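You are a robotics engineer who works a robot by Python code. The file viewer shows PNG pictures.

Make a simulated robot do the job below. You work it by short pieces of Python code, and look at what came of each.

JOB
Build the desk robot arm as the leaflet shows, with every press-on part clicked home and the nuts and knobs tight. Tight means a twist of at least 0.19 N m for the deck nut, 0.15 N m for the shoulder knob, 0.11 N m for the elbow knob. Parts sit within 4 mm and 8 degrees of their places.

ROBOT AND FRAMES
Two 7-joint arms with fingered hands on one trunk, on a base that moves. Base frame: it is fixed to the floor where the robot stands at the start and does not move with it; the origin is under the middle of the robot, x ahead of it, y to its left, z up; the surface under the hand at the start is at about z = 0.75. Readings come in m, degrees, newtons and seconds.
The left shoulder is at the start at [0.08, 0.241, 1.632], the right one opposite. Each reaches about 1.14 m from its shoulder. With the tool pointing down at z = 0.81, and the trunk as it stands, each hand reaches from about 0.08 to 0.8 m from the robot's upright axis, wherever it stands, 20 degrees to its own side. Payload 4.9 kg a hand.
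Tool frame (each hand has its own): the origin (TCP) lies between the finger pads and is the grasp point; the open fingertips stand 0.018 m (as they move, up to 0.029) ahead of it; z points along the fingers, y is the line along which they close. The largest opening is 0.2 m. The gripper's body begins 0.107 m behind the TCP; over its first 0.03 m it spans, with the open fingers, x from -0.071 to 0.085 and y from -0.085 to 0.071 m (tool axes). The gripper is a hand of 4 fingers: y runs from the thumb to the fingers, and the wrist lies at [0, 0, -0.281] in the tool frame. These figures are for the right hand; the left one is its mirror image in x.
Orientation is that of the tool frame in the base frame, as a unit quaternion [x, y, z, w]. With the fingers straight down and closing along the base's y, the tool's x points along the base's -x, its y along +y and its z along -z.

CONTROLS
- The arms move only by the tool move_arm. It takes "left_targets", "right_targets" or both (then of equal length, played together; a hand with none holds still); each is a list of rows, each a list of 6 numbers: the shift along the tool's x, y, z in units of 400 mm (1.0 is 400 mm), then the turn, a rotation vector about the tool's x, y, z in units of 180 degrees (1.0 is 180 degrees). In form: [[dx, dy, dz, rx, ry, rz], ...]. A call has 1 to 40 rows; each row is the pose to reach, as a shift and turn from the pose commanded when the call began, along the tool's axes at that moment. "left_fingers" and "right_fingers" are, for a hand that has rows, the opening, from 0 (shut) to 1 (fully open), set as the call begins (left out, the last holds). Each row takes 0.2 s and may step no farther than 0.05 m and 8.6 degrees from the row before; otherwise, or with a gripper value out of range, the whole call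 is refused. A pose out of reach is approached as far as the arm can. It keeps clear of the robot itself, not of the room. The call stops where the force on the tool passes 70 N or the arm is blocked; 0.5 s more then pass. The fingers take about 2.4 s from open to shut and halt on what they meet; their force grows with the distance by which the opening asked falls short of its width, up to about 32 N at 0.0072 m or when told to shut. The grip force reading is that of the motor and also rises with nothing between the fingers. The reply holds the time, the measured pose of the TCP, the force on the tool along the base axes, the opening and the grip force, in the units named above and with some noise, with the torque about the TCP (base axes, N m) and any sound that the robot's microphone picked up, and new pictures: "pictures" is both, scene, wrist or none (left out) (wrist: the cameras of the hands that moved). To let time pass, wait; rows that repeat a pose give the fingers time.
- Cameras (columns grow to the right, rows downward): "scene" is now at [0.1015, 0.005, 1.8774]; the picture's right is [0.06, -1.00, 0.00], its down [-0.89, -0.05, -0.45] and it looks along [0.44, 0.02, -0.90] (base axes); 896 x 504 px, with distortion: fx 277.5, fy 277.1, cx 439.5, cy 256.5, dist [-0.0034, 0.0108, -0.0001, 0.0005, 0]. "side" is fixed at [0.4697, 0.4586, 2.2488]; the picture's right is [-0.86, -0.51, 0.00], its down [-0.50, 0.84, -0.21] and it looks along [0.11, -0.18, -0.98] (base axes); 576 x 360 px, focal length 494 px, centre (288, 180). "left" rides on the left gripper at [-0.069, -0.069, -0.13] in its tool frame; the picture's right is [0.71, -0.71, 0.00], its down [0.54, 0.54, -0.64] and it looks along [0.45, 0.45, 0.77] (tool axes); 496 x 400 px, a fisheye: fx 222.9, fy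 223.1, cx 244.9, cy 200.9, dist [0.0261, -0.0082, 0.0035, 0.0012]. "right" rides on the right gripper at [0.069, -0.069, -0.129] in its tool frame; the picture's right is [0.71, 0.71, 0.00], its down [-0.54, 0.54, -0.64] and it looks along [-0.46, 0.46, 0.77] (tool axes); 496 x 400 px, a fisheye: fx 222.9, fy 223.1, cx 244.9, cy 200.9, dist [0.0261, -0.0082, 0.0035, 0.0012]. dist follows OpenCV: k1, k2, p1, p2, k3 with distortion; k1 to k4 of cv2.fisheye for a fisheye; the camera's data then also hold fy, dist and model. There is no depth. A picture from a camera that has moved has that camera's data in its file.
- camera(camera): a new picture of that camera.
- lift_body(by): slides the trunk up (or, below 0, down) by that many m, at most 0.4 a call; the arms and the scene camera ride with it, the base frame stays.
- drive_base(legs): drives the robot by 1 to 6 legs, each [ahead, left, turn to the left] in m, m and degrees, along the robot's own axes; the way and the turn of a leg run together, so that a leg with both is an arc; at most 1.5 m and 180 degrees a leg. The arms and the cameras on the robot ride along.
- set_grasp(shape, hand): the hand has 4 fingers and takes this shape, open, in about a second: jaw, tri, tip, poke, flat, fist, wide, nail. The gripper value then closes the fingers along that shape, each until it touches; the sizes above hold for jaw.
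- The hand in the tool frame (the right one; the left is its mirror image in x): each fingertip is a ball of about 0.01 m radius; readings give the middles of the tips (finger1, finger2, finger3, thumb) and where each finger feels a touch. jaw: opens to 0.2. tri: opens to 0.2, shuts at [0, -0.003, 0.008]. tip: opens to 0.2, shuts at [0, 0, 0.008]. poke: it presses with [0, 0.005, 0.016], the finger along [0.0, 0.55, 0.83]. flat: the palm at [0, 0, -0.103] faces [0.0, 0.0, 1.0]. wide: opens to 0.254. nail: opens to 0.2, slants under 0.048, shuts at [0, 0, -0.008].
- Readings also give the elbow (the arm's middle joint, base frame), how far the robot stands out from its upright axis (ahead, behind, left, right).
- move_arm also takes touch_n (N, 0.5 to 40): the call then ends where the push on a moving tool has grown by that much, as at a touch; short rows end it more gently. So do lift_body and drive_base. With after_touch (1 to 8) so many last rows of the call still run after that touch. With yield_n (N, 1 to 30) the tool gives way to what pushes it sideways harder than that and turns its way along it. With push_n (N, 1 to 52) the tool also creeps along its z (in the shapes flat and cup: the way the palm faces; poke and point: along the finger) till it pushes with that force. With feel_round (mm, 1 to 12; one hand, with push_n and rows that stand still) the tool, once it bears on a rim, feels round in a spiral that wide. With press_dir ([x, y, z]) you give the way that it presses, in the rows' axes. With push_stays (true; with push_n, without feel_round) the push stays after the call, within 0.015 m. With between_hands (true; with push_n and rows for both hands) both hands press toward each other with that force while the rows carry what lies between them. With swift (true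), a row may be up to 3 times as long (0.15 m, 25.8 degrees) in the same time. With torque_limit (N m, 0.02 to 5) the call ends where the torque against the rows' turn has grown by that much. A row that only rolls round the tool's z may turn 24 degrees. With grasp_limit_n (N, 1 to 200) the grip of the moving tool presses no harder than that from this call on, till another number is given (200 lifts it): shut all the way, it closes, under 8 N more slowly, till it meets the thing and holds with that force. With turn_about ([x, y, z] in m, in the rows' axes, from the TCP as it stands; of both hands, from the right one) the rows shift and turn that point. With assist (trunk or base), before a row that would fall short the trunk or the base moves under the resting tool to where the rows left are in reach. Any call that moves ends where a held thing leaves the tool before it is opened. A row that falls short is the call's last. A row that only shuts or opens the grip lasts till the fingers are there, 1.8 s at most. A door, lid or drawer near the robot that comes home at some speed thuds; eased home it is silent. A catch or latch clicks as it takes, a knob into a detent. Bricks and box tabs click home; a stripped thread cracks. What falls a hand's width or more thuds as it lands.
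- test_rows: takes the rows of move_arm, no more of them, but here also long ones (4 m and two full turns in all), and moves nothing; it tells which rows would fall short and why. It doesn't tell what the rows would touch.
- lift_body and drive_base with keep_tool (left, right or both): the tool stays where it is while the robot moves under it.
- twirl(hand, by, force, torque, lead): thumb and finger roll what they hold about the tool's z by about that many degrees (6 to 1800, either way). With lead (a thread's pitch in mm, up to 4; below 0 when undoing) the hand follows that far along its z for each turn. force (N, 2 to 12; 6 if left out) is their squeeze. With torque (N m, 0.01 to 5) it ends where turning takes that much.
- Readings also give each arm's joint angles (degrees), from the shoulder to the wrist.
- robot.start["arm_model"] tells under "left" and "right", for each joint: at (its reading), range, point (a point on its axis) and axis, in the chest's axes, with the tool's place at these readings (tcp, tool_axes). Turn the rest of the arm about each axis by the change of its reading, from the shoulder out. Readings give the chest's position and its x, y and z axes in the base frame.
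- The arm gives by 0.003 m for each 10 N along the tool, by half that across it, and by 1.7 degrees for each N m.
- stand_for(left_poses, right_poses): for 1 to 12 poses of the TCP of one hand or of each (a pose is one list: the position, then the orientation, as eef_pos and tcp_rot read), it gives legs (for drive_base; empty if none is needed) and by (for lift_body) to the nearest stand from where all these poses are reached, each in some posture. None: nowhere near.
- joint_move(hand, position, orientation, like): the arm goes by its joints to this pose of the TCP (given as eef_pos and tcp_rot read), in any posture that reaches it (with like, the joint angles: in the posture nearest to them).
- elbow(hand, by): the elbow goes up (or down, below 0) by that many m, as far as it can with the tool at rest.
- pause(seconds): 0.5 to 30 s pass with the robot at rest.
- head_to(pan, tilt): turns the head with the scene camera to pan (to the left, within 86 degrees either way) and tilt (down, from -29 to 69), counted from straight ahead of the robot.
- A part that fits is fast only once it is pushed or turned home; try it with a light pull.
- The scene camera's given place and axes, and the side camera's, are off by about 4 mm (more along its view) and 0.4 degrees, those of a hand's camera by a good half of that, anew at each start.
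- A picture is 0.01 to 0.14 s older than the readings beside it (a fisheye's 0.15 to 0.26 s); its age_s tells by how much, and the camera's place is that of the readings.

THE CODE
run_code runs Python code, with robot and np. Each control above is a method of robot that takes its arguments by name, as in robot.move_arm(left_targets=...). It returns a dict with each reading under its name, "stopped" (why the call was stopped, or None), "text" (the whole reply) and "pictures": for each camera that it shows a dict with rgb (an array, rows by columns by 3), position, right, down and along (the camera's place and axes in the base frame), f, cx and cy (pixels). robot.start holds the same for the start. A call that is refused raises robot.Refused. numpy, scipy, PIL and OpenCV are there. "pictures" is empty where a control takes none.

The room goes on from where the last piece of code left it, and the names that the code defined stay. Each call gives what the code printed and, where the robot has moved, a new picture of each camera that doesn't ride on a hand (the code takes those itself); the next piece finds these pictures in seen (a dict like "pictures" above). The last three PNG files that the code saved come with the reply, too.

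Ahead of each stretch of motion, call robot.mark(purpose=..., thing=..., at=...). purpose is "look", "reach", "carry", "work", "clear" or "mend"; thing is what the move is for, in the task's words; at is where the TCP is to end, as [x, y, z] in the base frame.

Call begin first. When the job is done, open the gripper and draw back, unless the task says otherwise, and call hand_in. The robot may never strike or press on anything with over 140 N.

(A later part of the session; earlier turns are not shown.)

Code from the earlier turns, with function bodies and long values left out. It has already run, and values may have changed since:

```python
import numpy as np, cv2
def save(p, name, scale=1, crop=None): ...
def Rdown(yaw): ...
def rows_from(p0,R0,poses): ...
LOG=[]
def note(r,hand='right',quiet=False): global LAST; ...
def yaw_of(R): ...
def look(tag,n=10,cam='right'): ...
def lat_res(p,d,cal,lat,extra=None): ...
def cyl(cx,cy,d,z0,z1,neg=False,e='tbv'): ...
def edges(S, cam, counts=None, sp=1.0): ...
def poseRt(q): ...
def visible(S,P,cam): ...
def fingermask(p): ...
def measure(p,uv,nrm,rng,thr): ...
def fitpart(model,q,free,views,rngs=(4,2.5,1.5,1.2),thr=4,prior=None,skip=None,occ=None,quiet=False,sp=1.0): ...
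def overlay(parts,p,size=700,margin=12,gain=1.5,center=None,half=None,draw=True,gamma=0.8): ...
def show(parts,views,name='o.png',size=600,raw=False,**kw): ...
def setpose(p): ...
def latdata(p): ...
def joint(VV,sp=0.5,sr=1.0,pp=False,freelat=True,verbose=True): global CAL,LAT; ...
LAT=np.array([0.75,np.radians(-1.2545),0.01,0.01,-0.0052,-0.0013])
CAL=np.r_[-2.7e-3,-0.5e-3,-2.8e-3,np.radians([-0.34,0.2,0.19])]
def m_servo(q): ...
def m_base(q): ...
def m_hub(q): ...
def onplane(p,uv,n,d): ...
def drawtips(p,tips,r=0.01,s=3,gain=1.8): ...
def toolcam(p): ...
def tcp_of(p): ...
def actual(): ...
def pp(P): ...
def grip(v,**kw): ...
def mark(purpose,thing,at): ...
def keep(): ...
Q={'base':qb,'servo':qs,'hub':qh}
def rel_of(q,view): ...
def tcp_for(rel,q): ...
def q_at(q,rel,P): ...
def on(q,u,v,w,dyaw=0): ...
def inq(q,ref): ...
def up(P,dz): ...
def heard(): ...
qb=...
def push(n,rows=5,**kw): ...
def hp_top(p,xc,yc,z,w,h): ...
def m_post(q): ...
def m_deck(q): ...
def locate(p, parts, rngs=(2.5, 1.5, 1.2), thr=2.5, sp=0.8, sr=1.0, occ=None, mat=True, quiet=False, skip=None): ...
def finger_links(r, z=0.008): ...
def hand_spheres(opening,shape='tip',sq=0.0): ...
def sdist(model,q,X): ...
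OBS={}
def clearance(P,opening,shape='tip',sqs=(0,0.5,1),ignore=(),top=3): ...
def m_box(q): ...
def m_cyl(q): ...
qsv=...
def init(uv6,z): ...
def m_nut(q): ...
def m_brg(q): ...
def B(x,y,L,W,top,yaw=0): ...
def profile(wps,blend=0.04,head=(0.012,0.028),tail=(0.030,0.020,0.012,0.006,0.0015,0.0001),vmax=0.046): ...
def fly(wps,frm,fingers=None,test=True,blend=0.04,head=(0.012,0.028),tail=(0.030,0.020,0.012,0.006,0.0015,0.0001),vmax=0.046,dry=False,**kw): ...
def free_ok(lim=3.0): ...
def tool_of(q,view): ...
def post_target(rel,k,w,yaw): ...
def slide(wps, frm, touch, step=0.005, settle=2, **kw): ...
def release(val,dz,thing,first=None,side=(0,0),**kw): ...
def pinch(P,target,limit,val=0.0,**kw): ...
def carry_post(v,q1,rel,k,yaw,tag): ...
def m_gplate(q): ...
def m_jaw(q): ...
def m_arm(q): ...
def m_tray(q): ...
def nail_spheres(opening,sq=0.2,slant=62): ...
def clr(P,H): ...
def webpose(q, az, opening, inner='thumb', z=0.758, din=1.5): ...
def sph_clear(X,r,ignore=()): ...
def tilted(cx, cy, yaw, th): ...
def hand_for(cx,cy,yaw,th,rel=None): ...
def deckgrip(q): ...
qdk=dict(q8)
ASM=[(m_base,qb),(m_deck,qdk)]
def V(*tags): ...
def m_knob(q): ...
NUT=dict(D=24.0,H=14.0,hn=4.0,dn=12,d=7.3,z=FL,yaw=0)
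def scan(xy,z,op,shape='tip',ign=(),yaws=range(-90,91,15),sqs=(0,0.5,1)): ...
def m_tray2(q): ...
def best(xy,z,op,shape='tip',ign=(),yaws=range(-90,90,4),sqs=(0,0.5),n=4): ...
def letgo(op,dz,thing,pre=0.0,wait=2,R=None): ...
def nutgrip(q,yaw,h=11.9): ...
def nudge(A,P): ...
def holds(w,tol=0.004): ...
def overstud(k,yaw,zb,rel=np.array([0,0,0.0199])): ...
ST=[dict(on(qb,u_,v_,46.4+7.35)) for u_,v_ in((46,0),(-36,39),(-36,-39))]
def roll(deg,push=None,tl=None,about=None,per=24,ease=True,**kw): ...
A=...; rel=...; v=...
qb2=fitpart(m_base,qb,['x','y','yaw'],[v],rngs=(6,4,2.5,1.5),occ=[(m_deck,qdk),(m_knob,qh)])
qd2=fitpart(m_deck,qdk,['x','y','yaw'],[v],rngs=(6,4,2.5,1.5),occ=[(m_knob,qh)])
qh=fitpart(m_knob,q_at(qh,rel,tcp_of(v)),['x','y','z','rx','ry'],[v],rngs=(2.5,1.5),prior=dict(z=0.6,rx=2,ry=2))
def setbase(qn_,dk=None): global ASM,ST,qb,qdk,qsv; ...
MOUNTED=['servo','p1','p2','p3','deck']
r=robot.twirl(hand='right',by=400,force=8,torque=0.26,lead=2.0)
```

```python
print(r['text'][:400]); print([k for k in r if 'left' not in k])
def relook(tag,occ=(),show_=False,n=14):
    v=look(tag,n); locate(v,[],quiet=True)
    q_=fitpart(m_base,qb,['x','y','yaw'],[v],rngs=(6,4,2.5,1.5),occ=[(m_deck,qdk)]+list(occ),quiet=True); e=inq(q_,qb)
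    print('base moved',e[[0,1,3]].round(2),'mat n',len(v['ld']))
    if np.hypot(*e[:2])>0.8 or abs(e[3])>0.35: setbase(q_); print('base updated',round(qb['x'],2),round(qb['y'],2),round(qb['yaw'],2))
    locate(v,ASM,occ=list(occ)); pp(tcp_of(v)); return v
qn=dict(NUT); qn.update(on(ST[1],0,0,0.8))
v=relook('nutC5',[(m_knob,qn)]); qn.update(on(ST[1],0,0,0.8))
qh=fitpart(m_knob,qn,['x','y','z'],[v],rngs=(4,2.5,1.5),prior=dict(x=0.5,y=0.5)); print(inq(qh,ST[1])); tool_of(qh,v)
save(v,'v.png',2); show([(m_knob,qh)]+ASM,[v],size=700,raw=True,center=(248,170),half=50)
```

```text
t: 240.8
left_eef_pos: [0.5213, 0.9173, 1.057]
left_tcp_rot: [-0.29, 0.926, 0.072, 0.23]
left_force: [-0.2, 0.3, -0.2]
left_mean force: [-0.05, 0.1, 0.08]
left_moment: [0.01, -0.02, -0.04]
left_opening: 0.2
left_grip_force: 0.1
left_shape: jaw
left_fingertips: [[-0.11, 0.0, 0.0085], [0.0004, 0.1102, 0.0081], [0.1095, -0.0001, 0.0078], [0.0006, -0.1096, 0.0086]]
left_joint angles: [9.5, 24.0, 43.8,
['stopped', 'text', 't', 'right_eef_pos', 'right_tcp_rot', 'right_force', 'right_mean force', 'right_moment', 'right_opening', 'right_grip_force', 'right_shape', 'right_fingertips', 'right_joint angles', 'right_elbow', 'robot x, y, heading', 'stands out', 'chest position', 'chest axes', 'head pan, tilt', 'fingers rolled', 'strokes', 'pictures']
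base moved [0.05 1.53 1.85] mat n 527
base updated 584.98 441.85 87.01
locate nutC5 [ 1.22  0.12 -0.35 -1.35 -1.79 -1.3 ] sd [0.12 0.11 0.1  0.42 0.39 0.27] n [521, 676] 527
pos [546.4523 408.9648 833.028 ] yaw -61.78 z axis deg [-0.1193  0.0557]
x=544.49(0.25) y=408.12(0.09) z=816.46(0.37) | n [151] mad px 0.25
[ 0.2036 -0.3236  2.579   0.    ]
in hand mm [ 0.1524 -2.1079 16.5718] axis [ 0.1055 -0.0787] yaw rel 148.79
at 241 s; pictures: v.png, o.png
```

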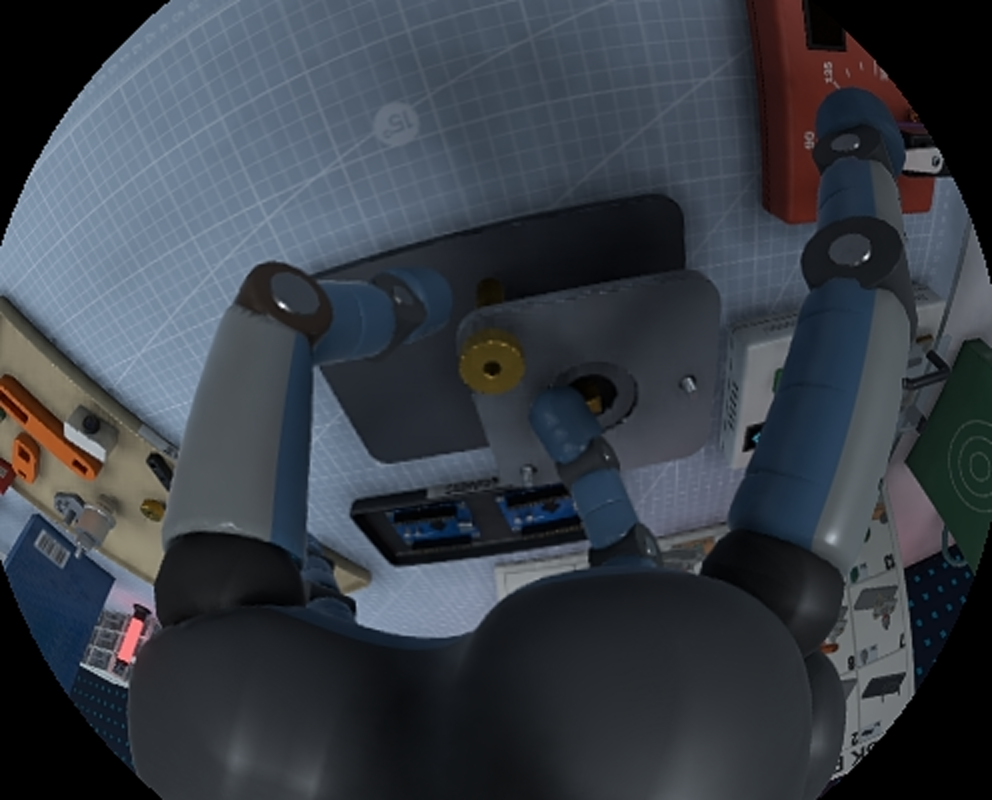

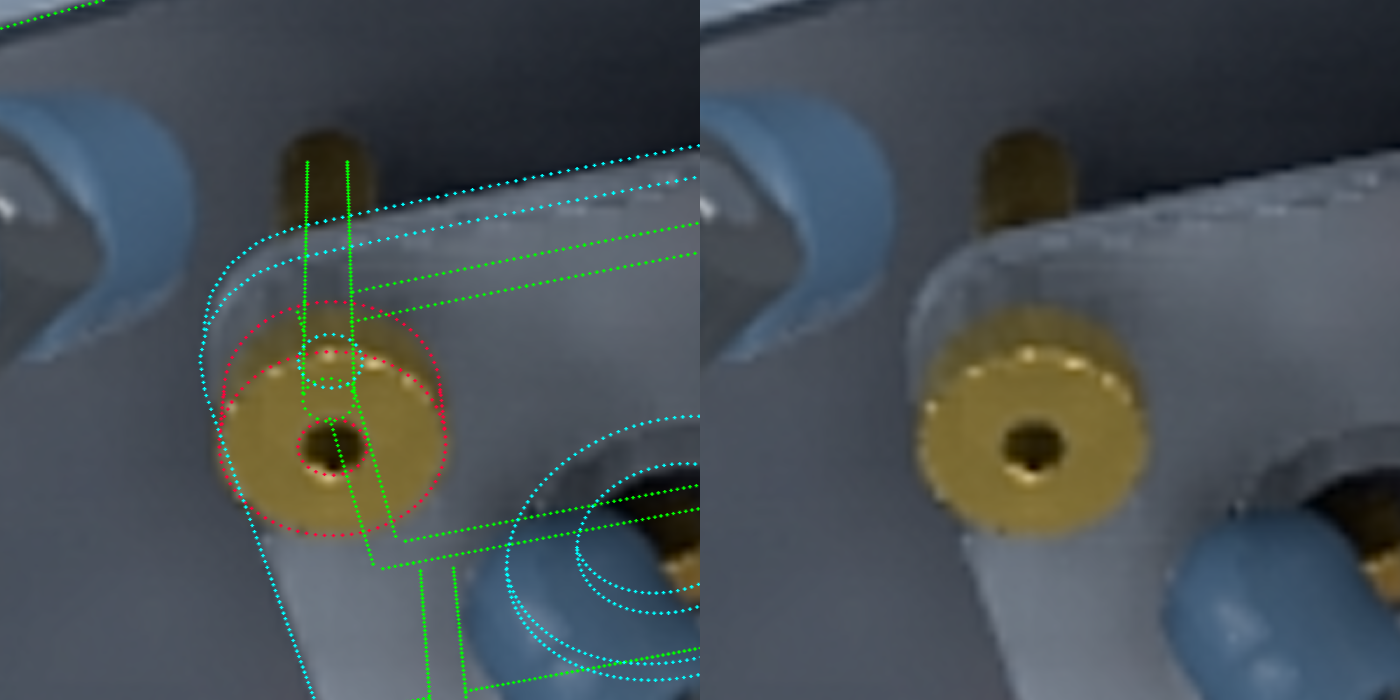

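```python
v.pop('extra',None); locate(v,[]); pp(tcp_of(v))
qb3=fitpart(m_base,qb,['x','y','yaw'],[v],rngs=(4,2.5,1.5),occ=[(m_deck,qdk),(m_knob,qh)]); print(inq(qb3,qb))
qd3=fitpart(m_deck,qdk,['x','y','yaw'],[v],rngs=(6,4,2.5,1.5),occ=[(m_knob,qh)]); print(inq(qd3,qb3))
qd4=fitpart(m_deck,qd3,['x','y','z','yaw','rx','ry'],[v],rngs=(4,2.5,1.5),occ=[(m_knob,qh)]); print(inq(qd4,qb3))
qh=fitpart(m_knob,qh,['x','y','z'],[v],rngs=(2.5,1.5)); print(inq(qh,qd3))
im1=overlay([(m_knob,qh),(m_base,qb3),(m_deck,qd3)],v,900,center=(262,165),half=115); im2=overlay([(m_knob,qh)],v,900,center=(262,165),half=115,draw=False,gain=2)
save(np.hstack([im1,im2]),'o.png')
```

```text
locate nutC5 [ 1.58 -0.    0.55 -0.23 -0.87  0.54] sd [0.12 0.11 0.11 0.45 0.33 0.28] n [] 527
pos [546.7224 409.0486 833.8171] yaw -61.83 z axis deg [-0.1489  0.1783]
x=584.98(0.03) y=441.83(0.06) yaw=87.01(0.03) | n [515] mad px 0.21
[-0.0131 -0.0007  0.     -0.0021]
x=586.55(0.03) y=442.54(0.03) yaw=86.89(0.06) | n [653] mad px 0.21
[ 0.7837 -1.5291 46.4    -0.116 ]
x=586.19(0.07) y=442.48(0.03) z=807.21(0.09) yaw=86.98(0.08) rx=0.00(0.11) ry=-0.08(0.07) | n [657] mad px 0.17
[ 0.7083 -1.1716 47.0795 -0.0217]
x=545.07(0.34) y=408.14(0.11) z=816.78(0.49) | n [151] mad px 0.26
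[-36.5997  39.5495  10.2544   0.1181]
at 241 s; pictures: o.png
```

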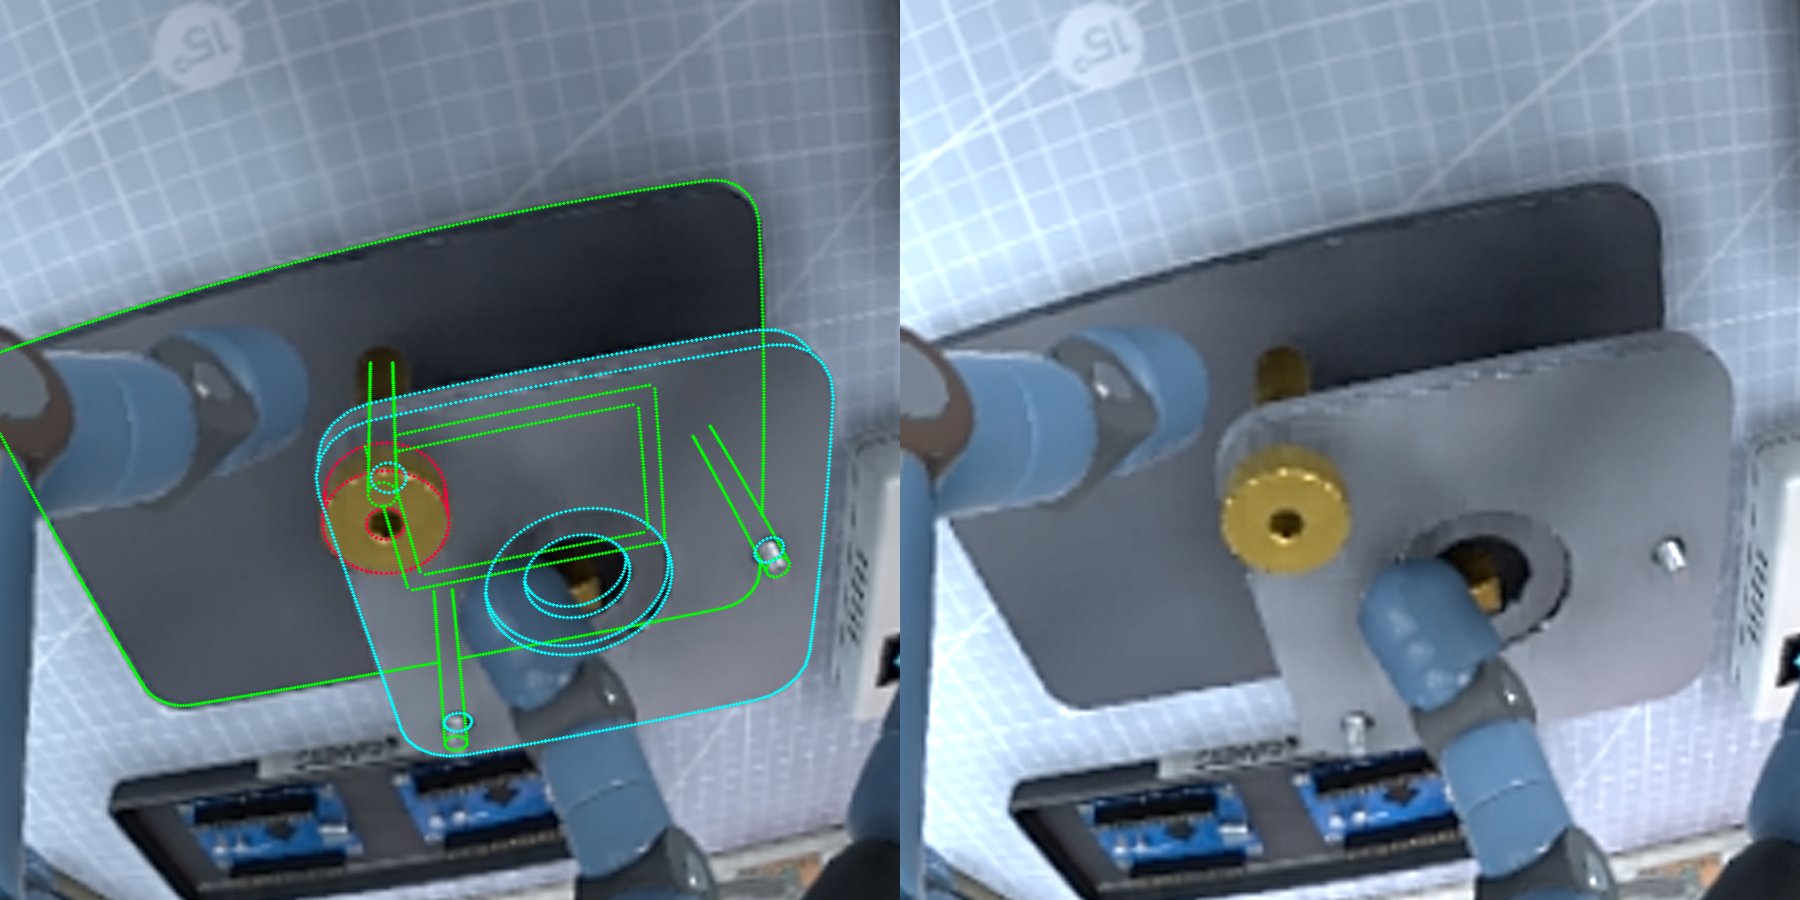

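```python
qb_orig=dict(qb,x=586.43,y=441.88,yaw=86.92); setbase(qb_orig)
m_base0=m_base
print(m_base0(qb)[0]['z'],m_base0(qb)[0]['e'])
def m_base(q):
    S=m_base0(q); S[0]=dict(S[0],z=(-q['T'],0),e='tb'); return S
OBS['base']=(m_base,qb); ASM=[(m_base,qb),(m_deck,qdk)]
v.pop('extra',None); locate(v,[(m_deck,qdk)],occ=[(m_knob,qh)]); pp(tcp_of(v))
for T0 in (5,8,10):
    qb3=fitpart(m_base,dict(qb,T=T0),['T'],[v],rngs=(2.5,1.5),occ=[(m_deck,qdk),(m_knob,qh)])
qn=dict(NUT); qn.update(on(ST[1],0,0,2))
qh=fitpart(m_knob,qn,['z'],[v],rngs=(4,2.5,1.5)); print(inq(qh,ST[1]))
qh2=fitpart(m_knob,qh,['x','y','z'],[v],rngs=(2.5,1.5)); print(inq(qh2,ST[1]))
qs=fitpart(lambda q:[cyl(u_,v_,5.6,54,q['sh'],e='tv') for u_,v_ in((46,0),(-36,-39))],dict(qb),['sh'],[v,V('nutC3')[0],V('deck30')[0]],rngs=(2,1.5))
im1=overlay([(m_knob,qh),(m_base,qb3),(m_deck,qdk)],v,900,center=(262,165),half=115); im2=overlay([(m_knob,qh)],v,900,half=30,gain=2)
save(np.hstack([im1,im2]),'o.png')
```

```text
(-8, 0) t
locate nutC5 [ 1.71 -0.15  0.39  0.14 -1.15  0.67] sd [0.1  0.1  0.08 0.4  0.33 0.23] n [685] 527
pos [546.7942 408.8722 833.6204] yaw -61.84 z axis deg [-0.1714  0.1772]
T=4.79(0.09) | n [712] mad px 0.26
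T=4.79(0.09) | n [713] mad px 0.26
T=4.79(0.09) | n [713] mad px 0.26
z=816.11(0.11) | n [151] mad px 0.24
[0.     0.     2.2256 0.    ]
x=545.11(0.34) y=407.98(0.11) z=816.65(0.49) | n [151] mad px 0.26
[-0.0702  0.4355  2.7742  0.    ]
sh=62.84(0.13) | n [55, 64, 46] mad px 0.38
at 241 s; pictures: o.png
```

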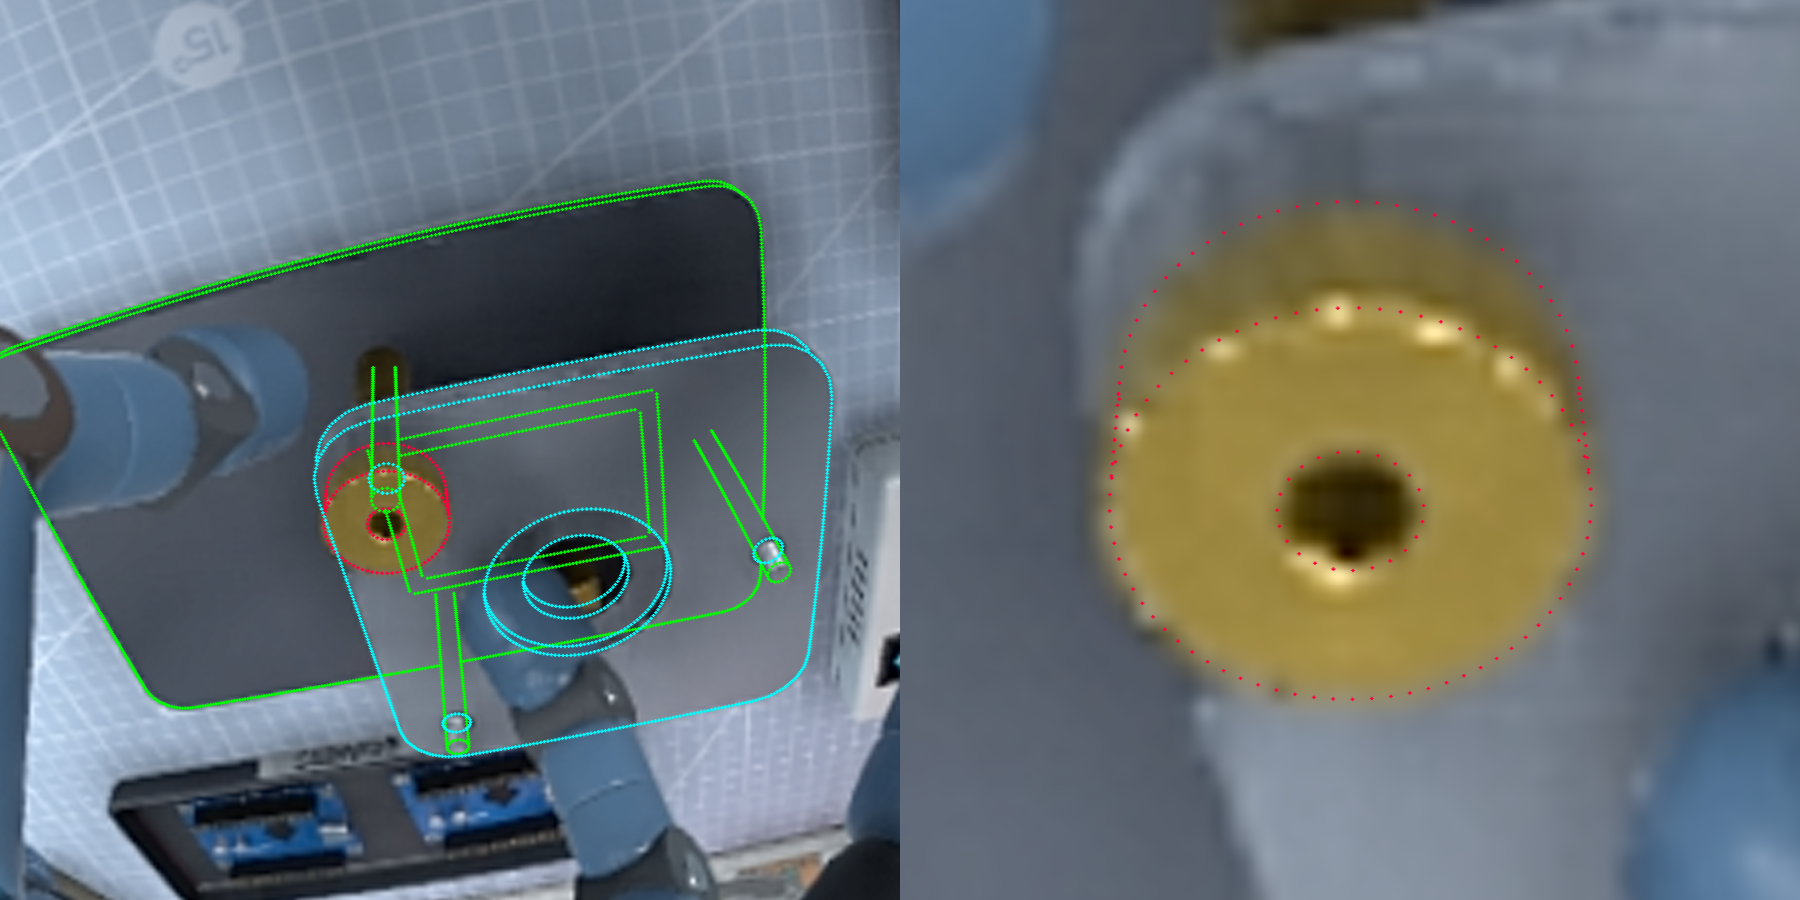

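```python
qb['T']=5.5
A=tcp_of(v); P=overstud(1,60,834.2-19.9)
mark('reach','deck nut',P[0])
poses=[(A[0]+(P[0]-A[0])*min(1,f_*2),Rdown(-61.8+f_*121.8)) for f_ in (0.1,0.27,0.46,0.65,0.83,0.95,0.995,1,1)]
rows=rows_from(A[0],A[1],poses)
try: r=robot.move_arm(right_targets=rows,right_fingers=0.034/0.2); note(r)
except robot.Refused as e:
    print(e); fly([P],A,fingers=0.034/0.2)
v=look('nutC6',14); locate(v,ASM,occ=[(m_knob,qh)]); A=tcp_of(v); pp(A)
qh=fitpart(m_knob,qh,['x','y','z'],[V('nutC5')[0],v],rngs=(2.5,1.5)); print(inq(qh,ST[1])); rel=tool_of(qh,v)
print(LAST['right_joint angles'])
show([(m_knob,qh)]+ASM,[v],size=700,raw=True,center=(248,170),half=50)
```

```text
t 242.8 stop: None pos [0.5457 0.4079 0.8335] yaw 60.26 tilt 0.26 F [-0.6, 0.7, 0.2] M [-0.02, 0.0, 0.02] open 0.0327 grip 0.0
    right joints allow a turn about the tool's z of : [290.0, -110.0]
locate nutC6 [-1.27 -2.47  0.99  0.17 -3.58  3.06] sd [0.11 0.11 0.09 0.5  0.35 0.25] n [652, 580] 344
pos [544.4295 406.4574 834.6992] yaw 59.90 z axis deg [ 0.1615 -0.0724]
x=545.52(0.04) y=407.69(0.04) z=815.76(0.07) | n [151, 139] mad px 0.23
[-0.335   0.0189  1.8819  0.    ]
in hand mm [-1.6083 -0.2608 18.9383] axis [-0.0184 -0.176 ] yaw rel 27.02
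[-5.3, 28.8, -50.9, 86.9, 22.4, -104.7, -91.7]
at 243 s; pictures: scene, side, o.png
```

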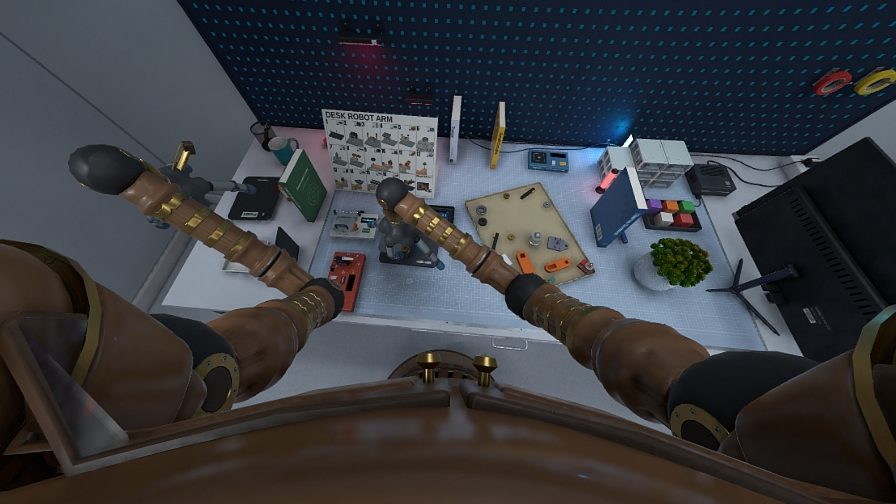

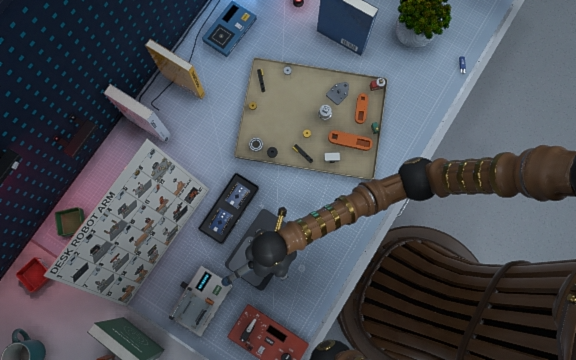

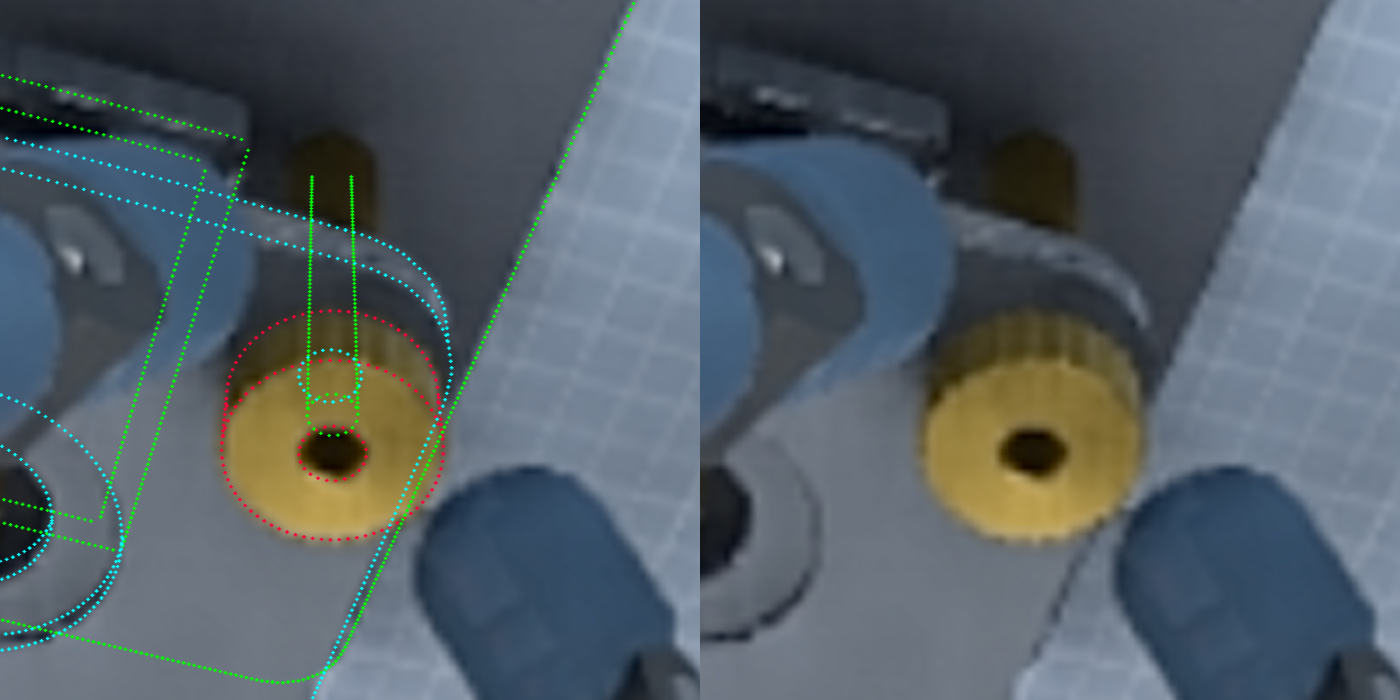

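```python
P=(np.array([qh['x'],qh['y'],835.2])/1e3,A[1]); A=nudge(A,P)
r=grip(0.0,grasp_limit_n=20); holds(0.021)
mark('work','deck nut',P[0])
def roll(deg,push=None,tl=None,about=None,per=24,settle=1,**kw):
    sg=np.sign(deg); deg=abs(deg); n=int(np.ceil((deg-per*0.5-per*0.55)/per)); w=np.array([0.5]+[1]*max(n,0)+[0.45,0.1]+[0]*settle)
    rows=[[0,0,0,0,0,float(sg*c/180)] for c in np.cumsum(w)/w.sum()*deg]
    if push: kw['push_n']=push
    if tl: kw['torque_limit']=tl
    if about is not None: kw['turn_about']=[float(x) for x in about]
    r=robot.move_arm(right_targets=rows,**kw); note(r); return r
r=roll(200,push=3,tl=0.26,per=12)
v=look('nutC7',14); locate(v,ASM,occ=[(m_knob,qh)]); A=tcp_of(v); pp(A)
qh2=fitpart(m_knob,qh,['z'],[v],rngs=(4,2.5,1.5)); print(inq(qh2,ST[1])); rel=tool_of(qh2,v)
print(LAST['right_joint angles'])
show([(m_knob,qh2)]+ASM,[v],size=700,raw=True,center=(248,170),half=50)
```

```text
t 244.8 stop: None pos [0.5474 0.4098 0.8347] yaw 60.10 tilt 0.23 F [0.1, 1.3, -0.2] M [0.01, 0.01, 0.03] open 0.0198 grip 19.9
    left_mean force : [0.15, -0.05, -0.04]
    right_mean force : [-0.25, 0.24, 0.03]
    right_touch : [None, [0.0009, 0.0113, 0.0079], None, [0.0006, -0.0125, 0.0067]]
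    right joints allow a turn about the tool's z of : [290.0, -110.0]
   tips [[0.1295, 0.0002, -0.0006], [0.0005, 0.0194, 0.0077], [-0.1291, -0.0007, -0.0019], [-0.0001, -0.0189, 0.0074]]
t 249.0 stop: None pos [0.5465 0.4084 0.8325] yaw -140.12 tilt 0.41 F [-2.2, -3.7, 3.6] M [0.0, 0.05, 0.03] open 0.0191 grip 20.4
    right_touch : [None, [-0.0006, 0.0118, 0.0084], None, [0.0002, -0.0123, 0.0078]]
    right joints allow a turn about the tool's z of : [90.0, -310.0]
locate nutC7 [ 0.6  -1.81  0.42  3.    3.84 -2.19] sd [0.1  0.08 0.08 0.36 0.41 0.26] n [681, 771] 391
pos [546.4989 407.2247 832.7493] yaw -140.08 z axis deg [ 0.2645 -0.2116]
z=814.98(0.10) | n [91] mad px 0.24
[-0.335   0.0189  1.0985  0.    ]
in hand mm [-0.474  -1.0941 17.7638] axis [0.0671 0.332 ] yaw rel -133.00
[-33.1, 21.9, -10.2, 86.4, 3.5, -107.8, 93.9]
at 249 s; pictures: scene, side, o.png
```

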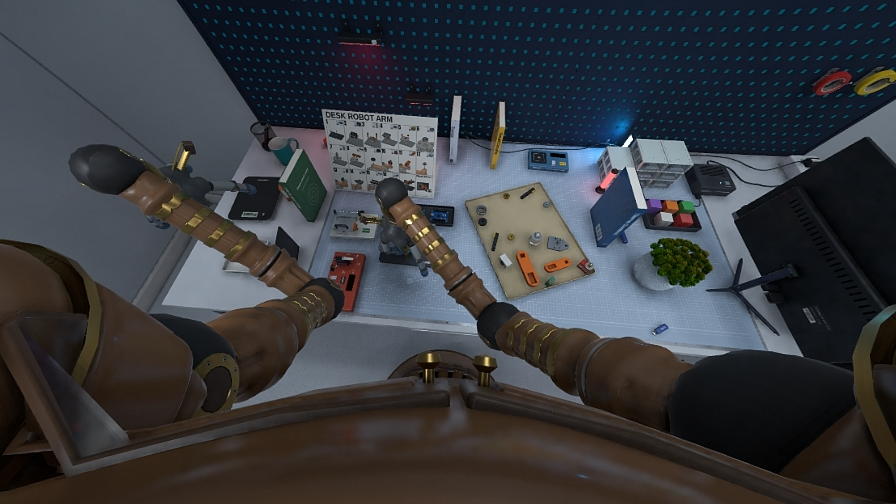

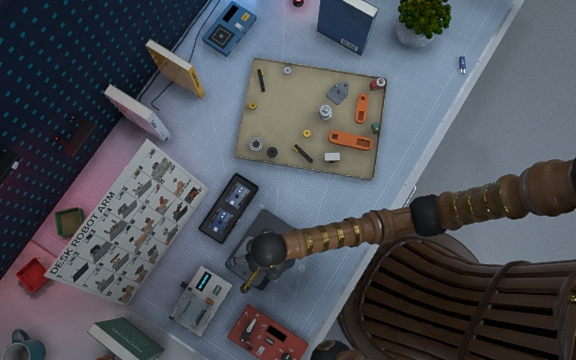

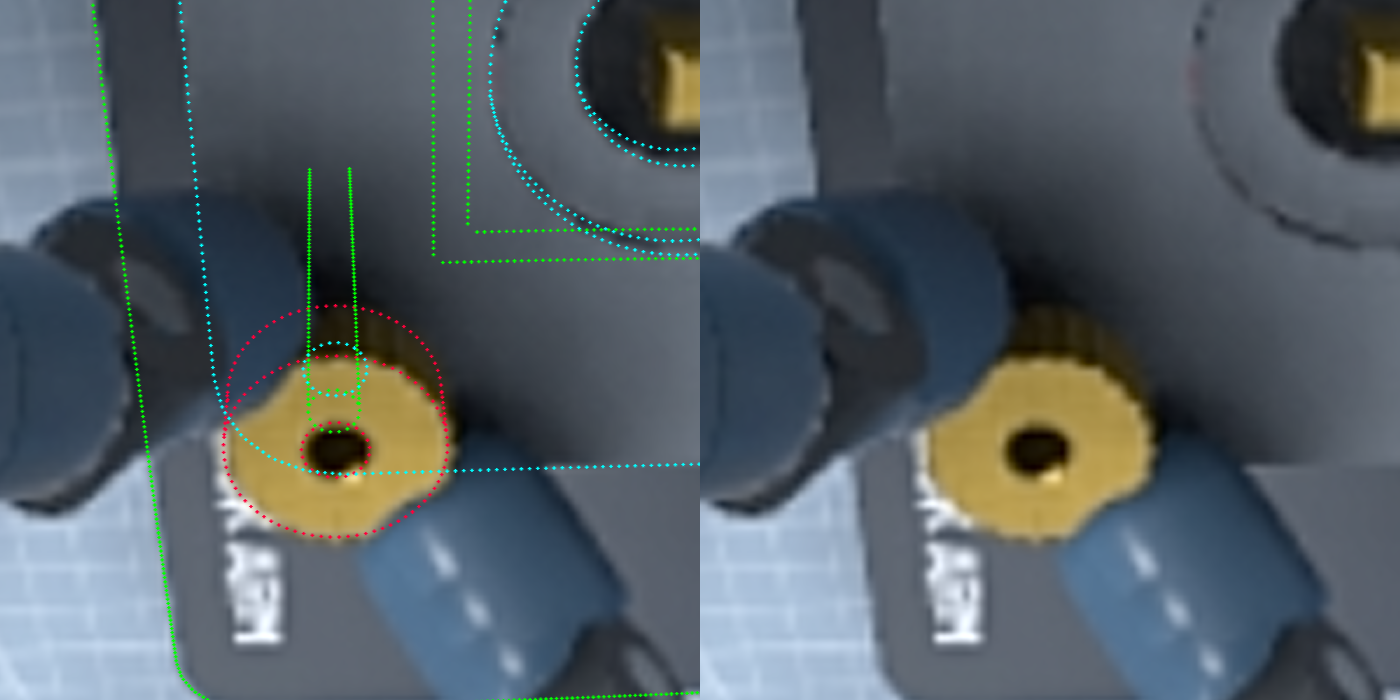

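```python
r=roll(66,push=1,tl=0.26,per=20); print(r['right_joint angles'])
def rewind(axis_xy,z,yaw_to,op=0.034,tag='rw',occ=()):
    # open, turn the hand back about the stud and come to height z
    A=actual(); y0=yaw_of(A[1]); 
    while y0>yaw_to-20: y0-=360
    E=np.array([axis_xy[0],axis_xy[1],z])/1e3
    d=yaw_to-y0; n=int(np.ceil((d-24*1.05)/24)); w=np.array([0.5]+[1]*n+[0.45,0.1,0]); c=np.cumsum(w)/w.sum()*d
    rows=[[0.]*6]+[[0,0,0,0,0,float(-a/180)] for a in c]
    r=robot.move_arm(right_targets=rows,right_fingers=op/0.2); note(r); return r
if r['stopped'] is None:
    mark('reach','deck nut',P[0])
    rewind((qh['x'],qh['y']),834,75)
    v=look('nutC8',14); locate(v,ASM,occ=[(m_knob,qh2)]); A=tcp_of(v); pp(A)
    qh2=fitpart(m_knob,qh2,['z'],[v],rngs=(4,2.5,1.5)); print(inq(qh2,ST[1])); rel=tool_of(qh2,v)
    print(LAST['right_joint angles'])
```

```text
t 250.7 stop: None pos [0.5443 0.4083 0.8344] yaw 153.76 tilt 0.16 F [-1.7, -0.1, -0.3] M [-0.02, 0.0, 0.08] open 0.019 grip 19.7
    right_touch : [None, [0.0011, 0.012, 0.0079], None, [-0.0004, -0.0113, 0.0069]]
    right joints allow a turn about the tool's z of : [20.0, -360.0]
[-42.0, 21.5, 1.9, 86.6, -0.9, -107.9, 156.2]
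t 254.9 stop: None pos [0.5461 0.4086 0.8343] yaw 75.37 tilt 0.11 F [-0.2, 0.1, 0.3] M [-0.01, -0.01, 0.01] open 0.0345 grip 0.1
    right joints allow a turn about the tool's z of : [300.0, -90.0]
locate nutC8 [-0.35 -0.6   1.32 -0.64 -2.43  1.81] sd [0.18 0.17 0.15 0.8  0.73 0.51] n [479, 385] 280
pos [545.6505 409.5264 834.5065] yaw 75.20 z axis deg [0.0646 0.1639]
z=818.21(0.10) | n [136] mad px 0.43
[-0.335   0.0189  4.3338  0.    ]
in hand mm [ 1.8559 -0.3314 16.2868] axis [-0.1749 -0.0206] yaw rel 11.72
[-4.9, 29.3, -51.8, 86.6, 23.3, -104.2, -106.3]
at 255 s; pictures: scene, side
```

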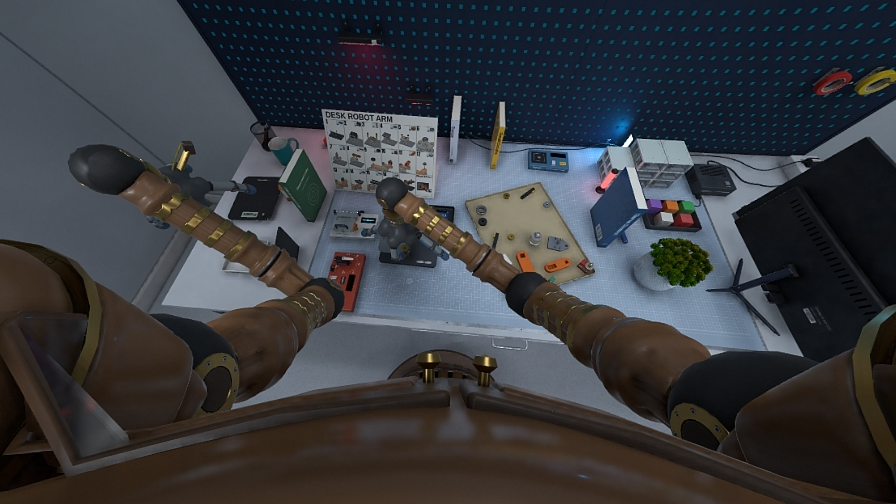

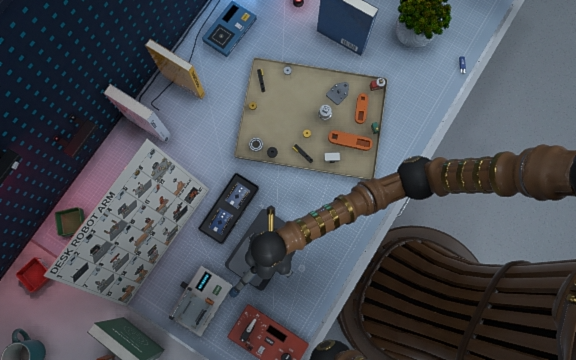

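```python
v=look('nutC9',14); locate(v,ASM,occ=[(m_knob,qh2)]); A=tcp_of(v); pp(A); print(v.get('age_s'))
qh3=fitpart(m_knob,qh2,['x','y','z'],[v],rngs=(4,2.5,1.5)); print(inq(qh3,ST[1])); rel=tool_of(qh3,v)
show([(m_knob,qh3)]+ASM,[v],size=800,raw=True,center=(248,150),half=110)
```

```text
locate nutC9 [-0.38 -0.48  1.47 -0.44 -2.47  2.08] sd [0.18 0.17 0.14 0.79 0.71 0.48] n [487, 380] 281
pos [545.6426 409.6266 834.6382] yaw 75.19 z axis deg [0.0633 0.1498]
0.202
x=545.87(0.14) y=408.56(0.23) z=817.52(0.38) | n [142] mad px 0.18
[ 0.5531 -0.2869  3.6419  0.    ]
in hand mm [ 1.0174 -0.4829 17.1133] axis [-0.161  -0.0229] yaw rel 11.73
at 255 s; pictures: o.png
```

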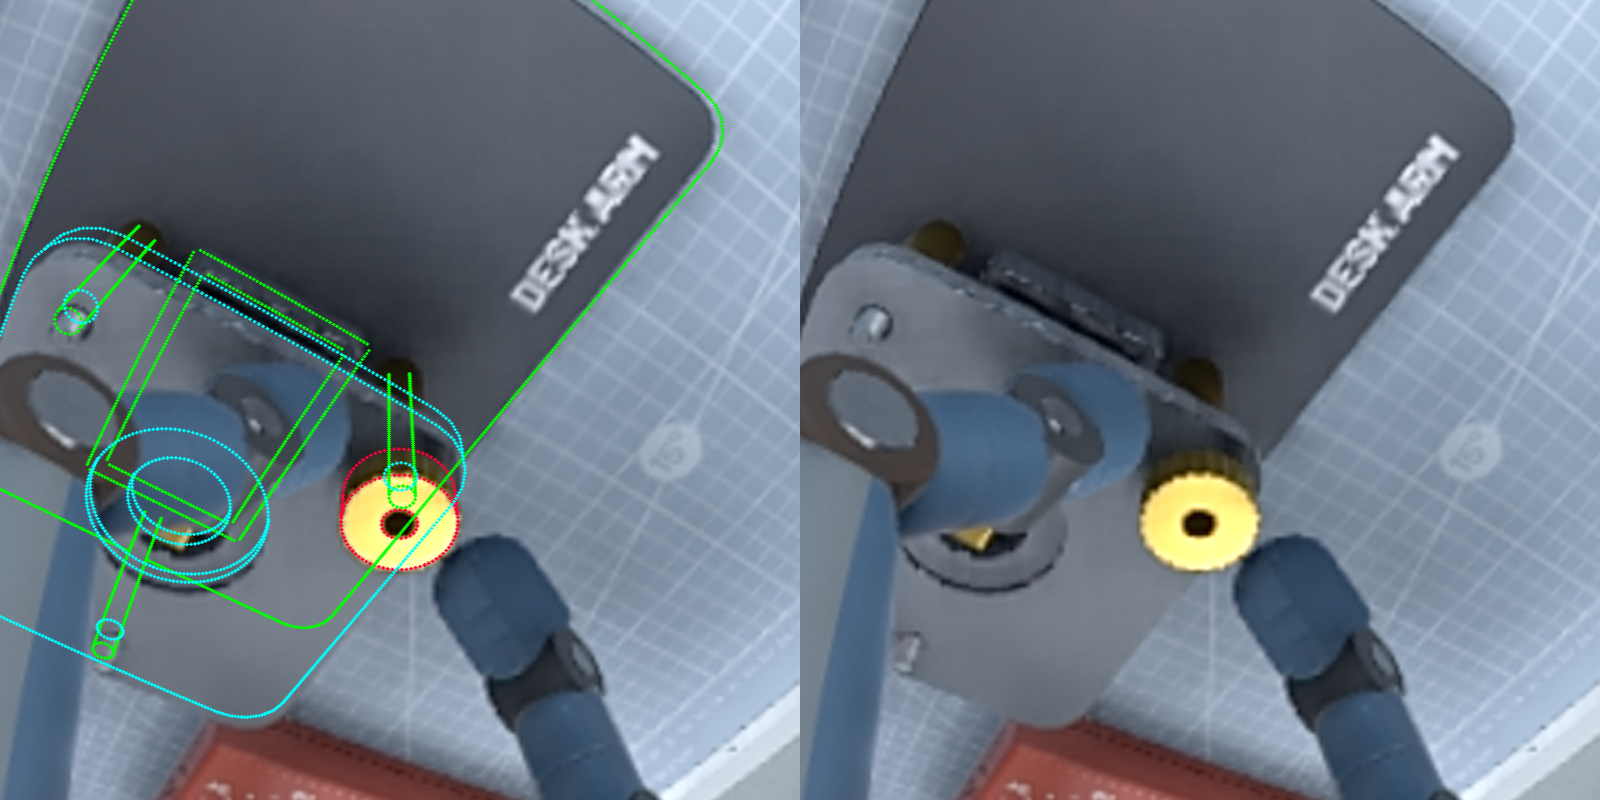

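```python
v.pop('extra',None); locate(v,[],sr=8,sp=2); pp(tcp_of(v))
r_=lat_res(v,v['ld'],CAL,LAT,v['extra']); print('lattice mad',np.median(np.abs(r_)))
qb3=fitpart(m_base,qb,['x','y','yaw'],[v],rngs=(8,6,4,2.5,1.5),occ=[(m_deck,qdk),(m_knob,qh3)]); print(inq(qb3,qb))
qd3=dict(qdk); qd3.update(on(qb3,0,0,46.4))
qd3=fitpart(m_deck,qd3,['x','y','yaw'],[v],rngs=(6,4,2.5,1.5),occ=[(m_knob,qh3)]); print(inq(qd3,qb3))
qh3=fitpart(m_knob,qh3,['x','y','z'],[v],rngs=(4,2.5,1.5)); print(inq(qh3,qd3))
qn=dict(qh3); qn.update(on(qd3,-36,39,8)); qn=fitpart(m_knob,qn,['z'],[v],rngs=(4,2.5,1.5)); print(inq(qn,qd3))
show([(m_knob,qh3),(m_base,qb3),(m_deck,qd3)],[v],size=800,raw=True,center=(248,150),half=110)
```

```text
locate nutC9 [-3.7   2.83  3.98 18.89 -9.61  5.24] sd [0.41 0.52 0.27 1.78 1.41 0.48] n [] 281
pos [544.5843 411.3009 835.2573] yaw 74.79 z axis deg [ 0.7861 -0.7126]
lattice mad 0.4523186452195674
x=586.05(0.05) y=444.57(0.04) yaw=87.40(0.04) | n [497] mad px 0.34
[2.669  0.5241 0.     0.4816]
x=584.81(0.04) y=446.73(0.03) yaw=88.08(0.07) | n [563] mad px 0.33
[ 2.1004  1.3415 46.4     0.6774]
x=544.64(0.14) y=410.51(0.22) z=817.56(0.38) | n [143] mad px 0.16
[-37.5512  38.9261  11.0334  -1.159 ]
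z=815.55(0.11) | n [142] mad px 0.45
[-36.      39.       9.0175   0.    ]
at 255 s; pictures: o.png
```

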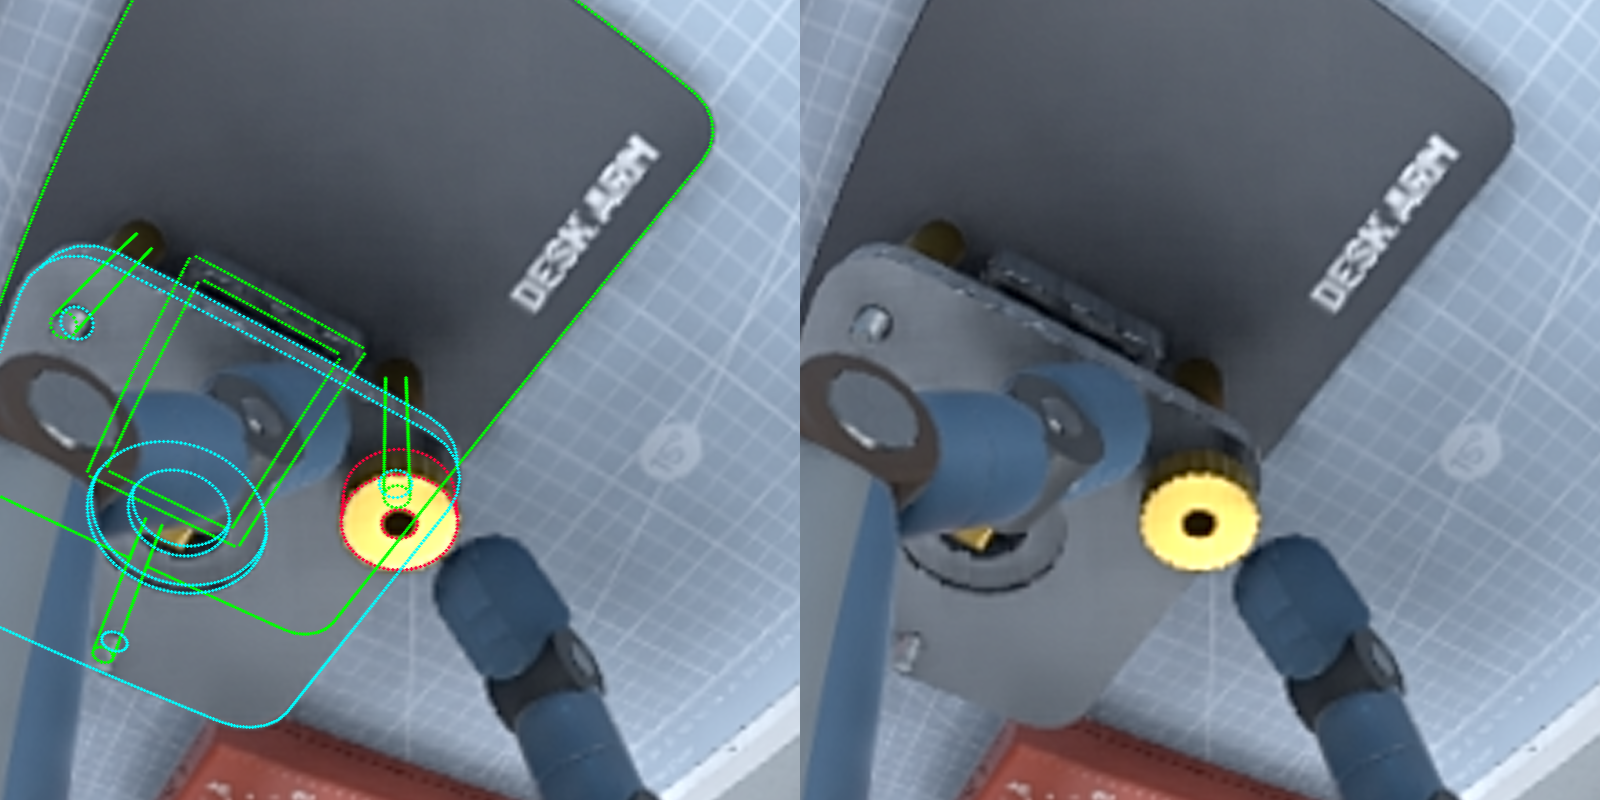

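```python
note(robot.pause(seconds=0.5),quiet=True)
v=look('nutC10',14); locate(v,[]); pp(tcp_of(v))
r_=lat_res(v,v['ld'],CAL,LAT,v['extra']); print('lattice mad',np.median(np.abs(r_)))
qb3=fitpart(m_base,qb,['x','y','yaw'],[v],rngs=(8,6,4,2.5,1.5),occ=[(m_deck,qdk),(m_knob,qh3)]); print(inq(qb3,qb))
qd3=dict(qdk); qd3.update(on(qb3,0,0,46.4))
qd3=fitpart(m_deck,qd3,['x','y','yaw'],[v],rngs=(6,4,2.5,1.5),occ=[(m_knob,qh3)]); print(inq(qd3,qb3))
qh3=fitpart(m_knob,qh3,['x','y','z'],[v],rngs=(4,2.5,1.5)); print(inq(qh3,qd3))
qn=dict(qh3); qn.update(on(qd3,-36,39,8)); qn=fitpart(m_knob,qn,['z'],[v],rngs=(4,2.5,1.5)); print(inq(qn,qd3))
show([(m_knob,qh3),(m_base,qb3),(m_deck,qd3)],[v],size=800,raw=True,center=(248,150),half=110)
```

```text
locate nutC10 [ 0.45  0.03 -0.33  0.29  0.27  1.57] sd [0.17 0.17 0.11 0.66 0.48 0.25] n [] 331
pos [545.5783 408.8218 833.2642] yaw 75.10 z axis deg [-0.0312  0.1139]
lattice mad 0.0965122987153876
x=586.62(0.03) y=442.32(0.03) yaw=86.94(0.02) | n [589] mad px 0.12
[ 0.4517 -0.1667  0.      0.0211]
x=586.79(0.03) y=442.10(0.03) yaw=86.72(0.06) | n [555] mad px 0.20
[-0.2082 -0.1783 46.4    -0.2209]
x=536.70(0.34) y=421.87(0.53) z=797.66(0.86) | n [101] mad px 0.54
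[-23.068   48.8462  -8.8745   0.1998]
z=814.49(0.09) | n [141] mad px 0.30
[-36.      39.       7.9642   0.    ]
at 255 s; pictures: scene, side, o.png
```

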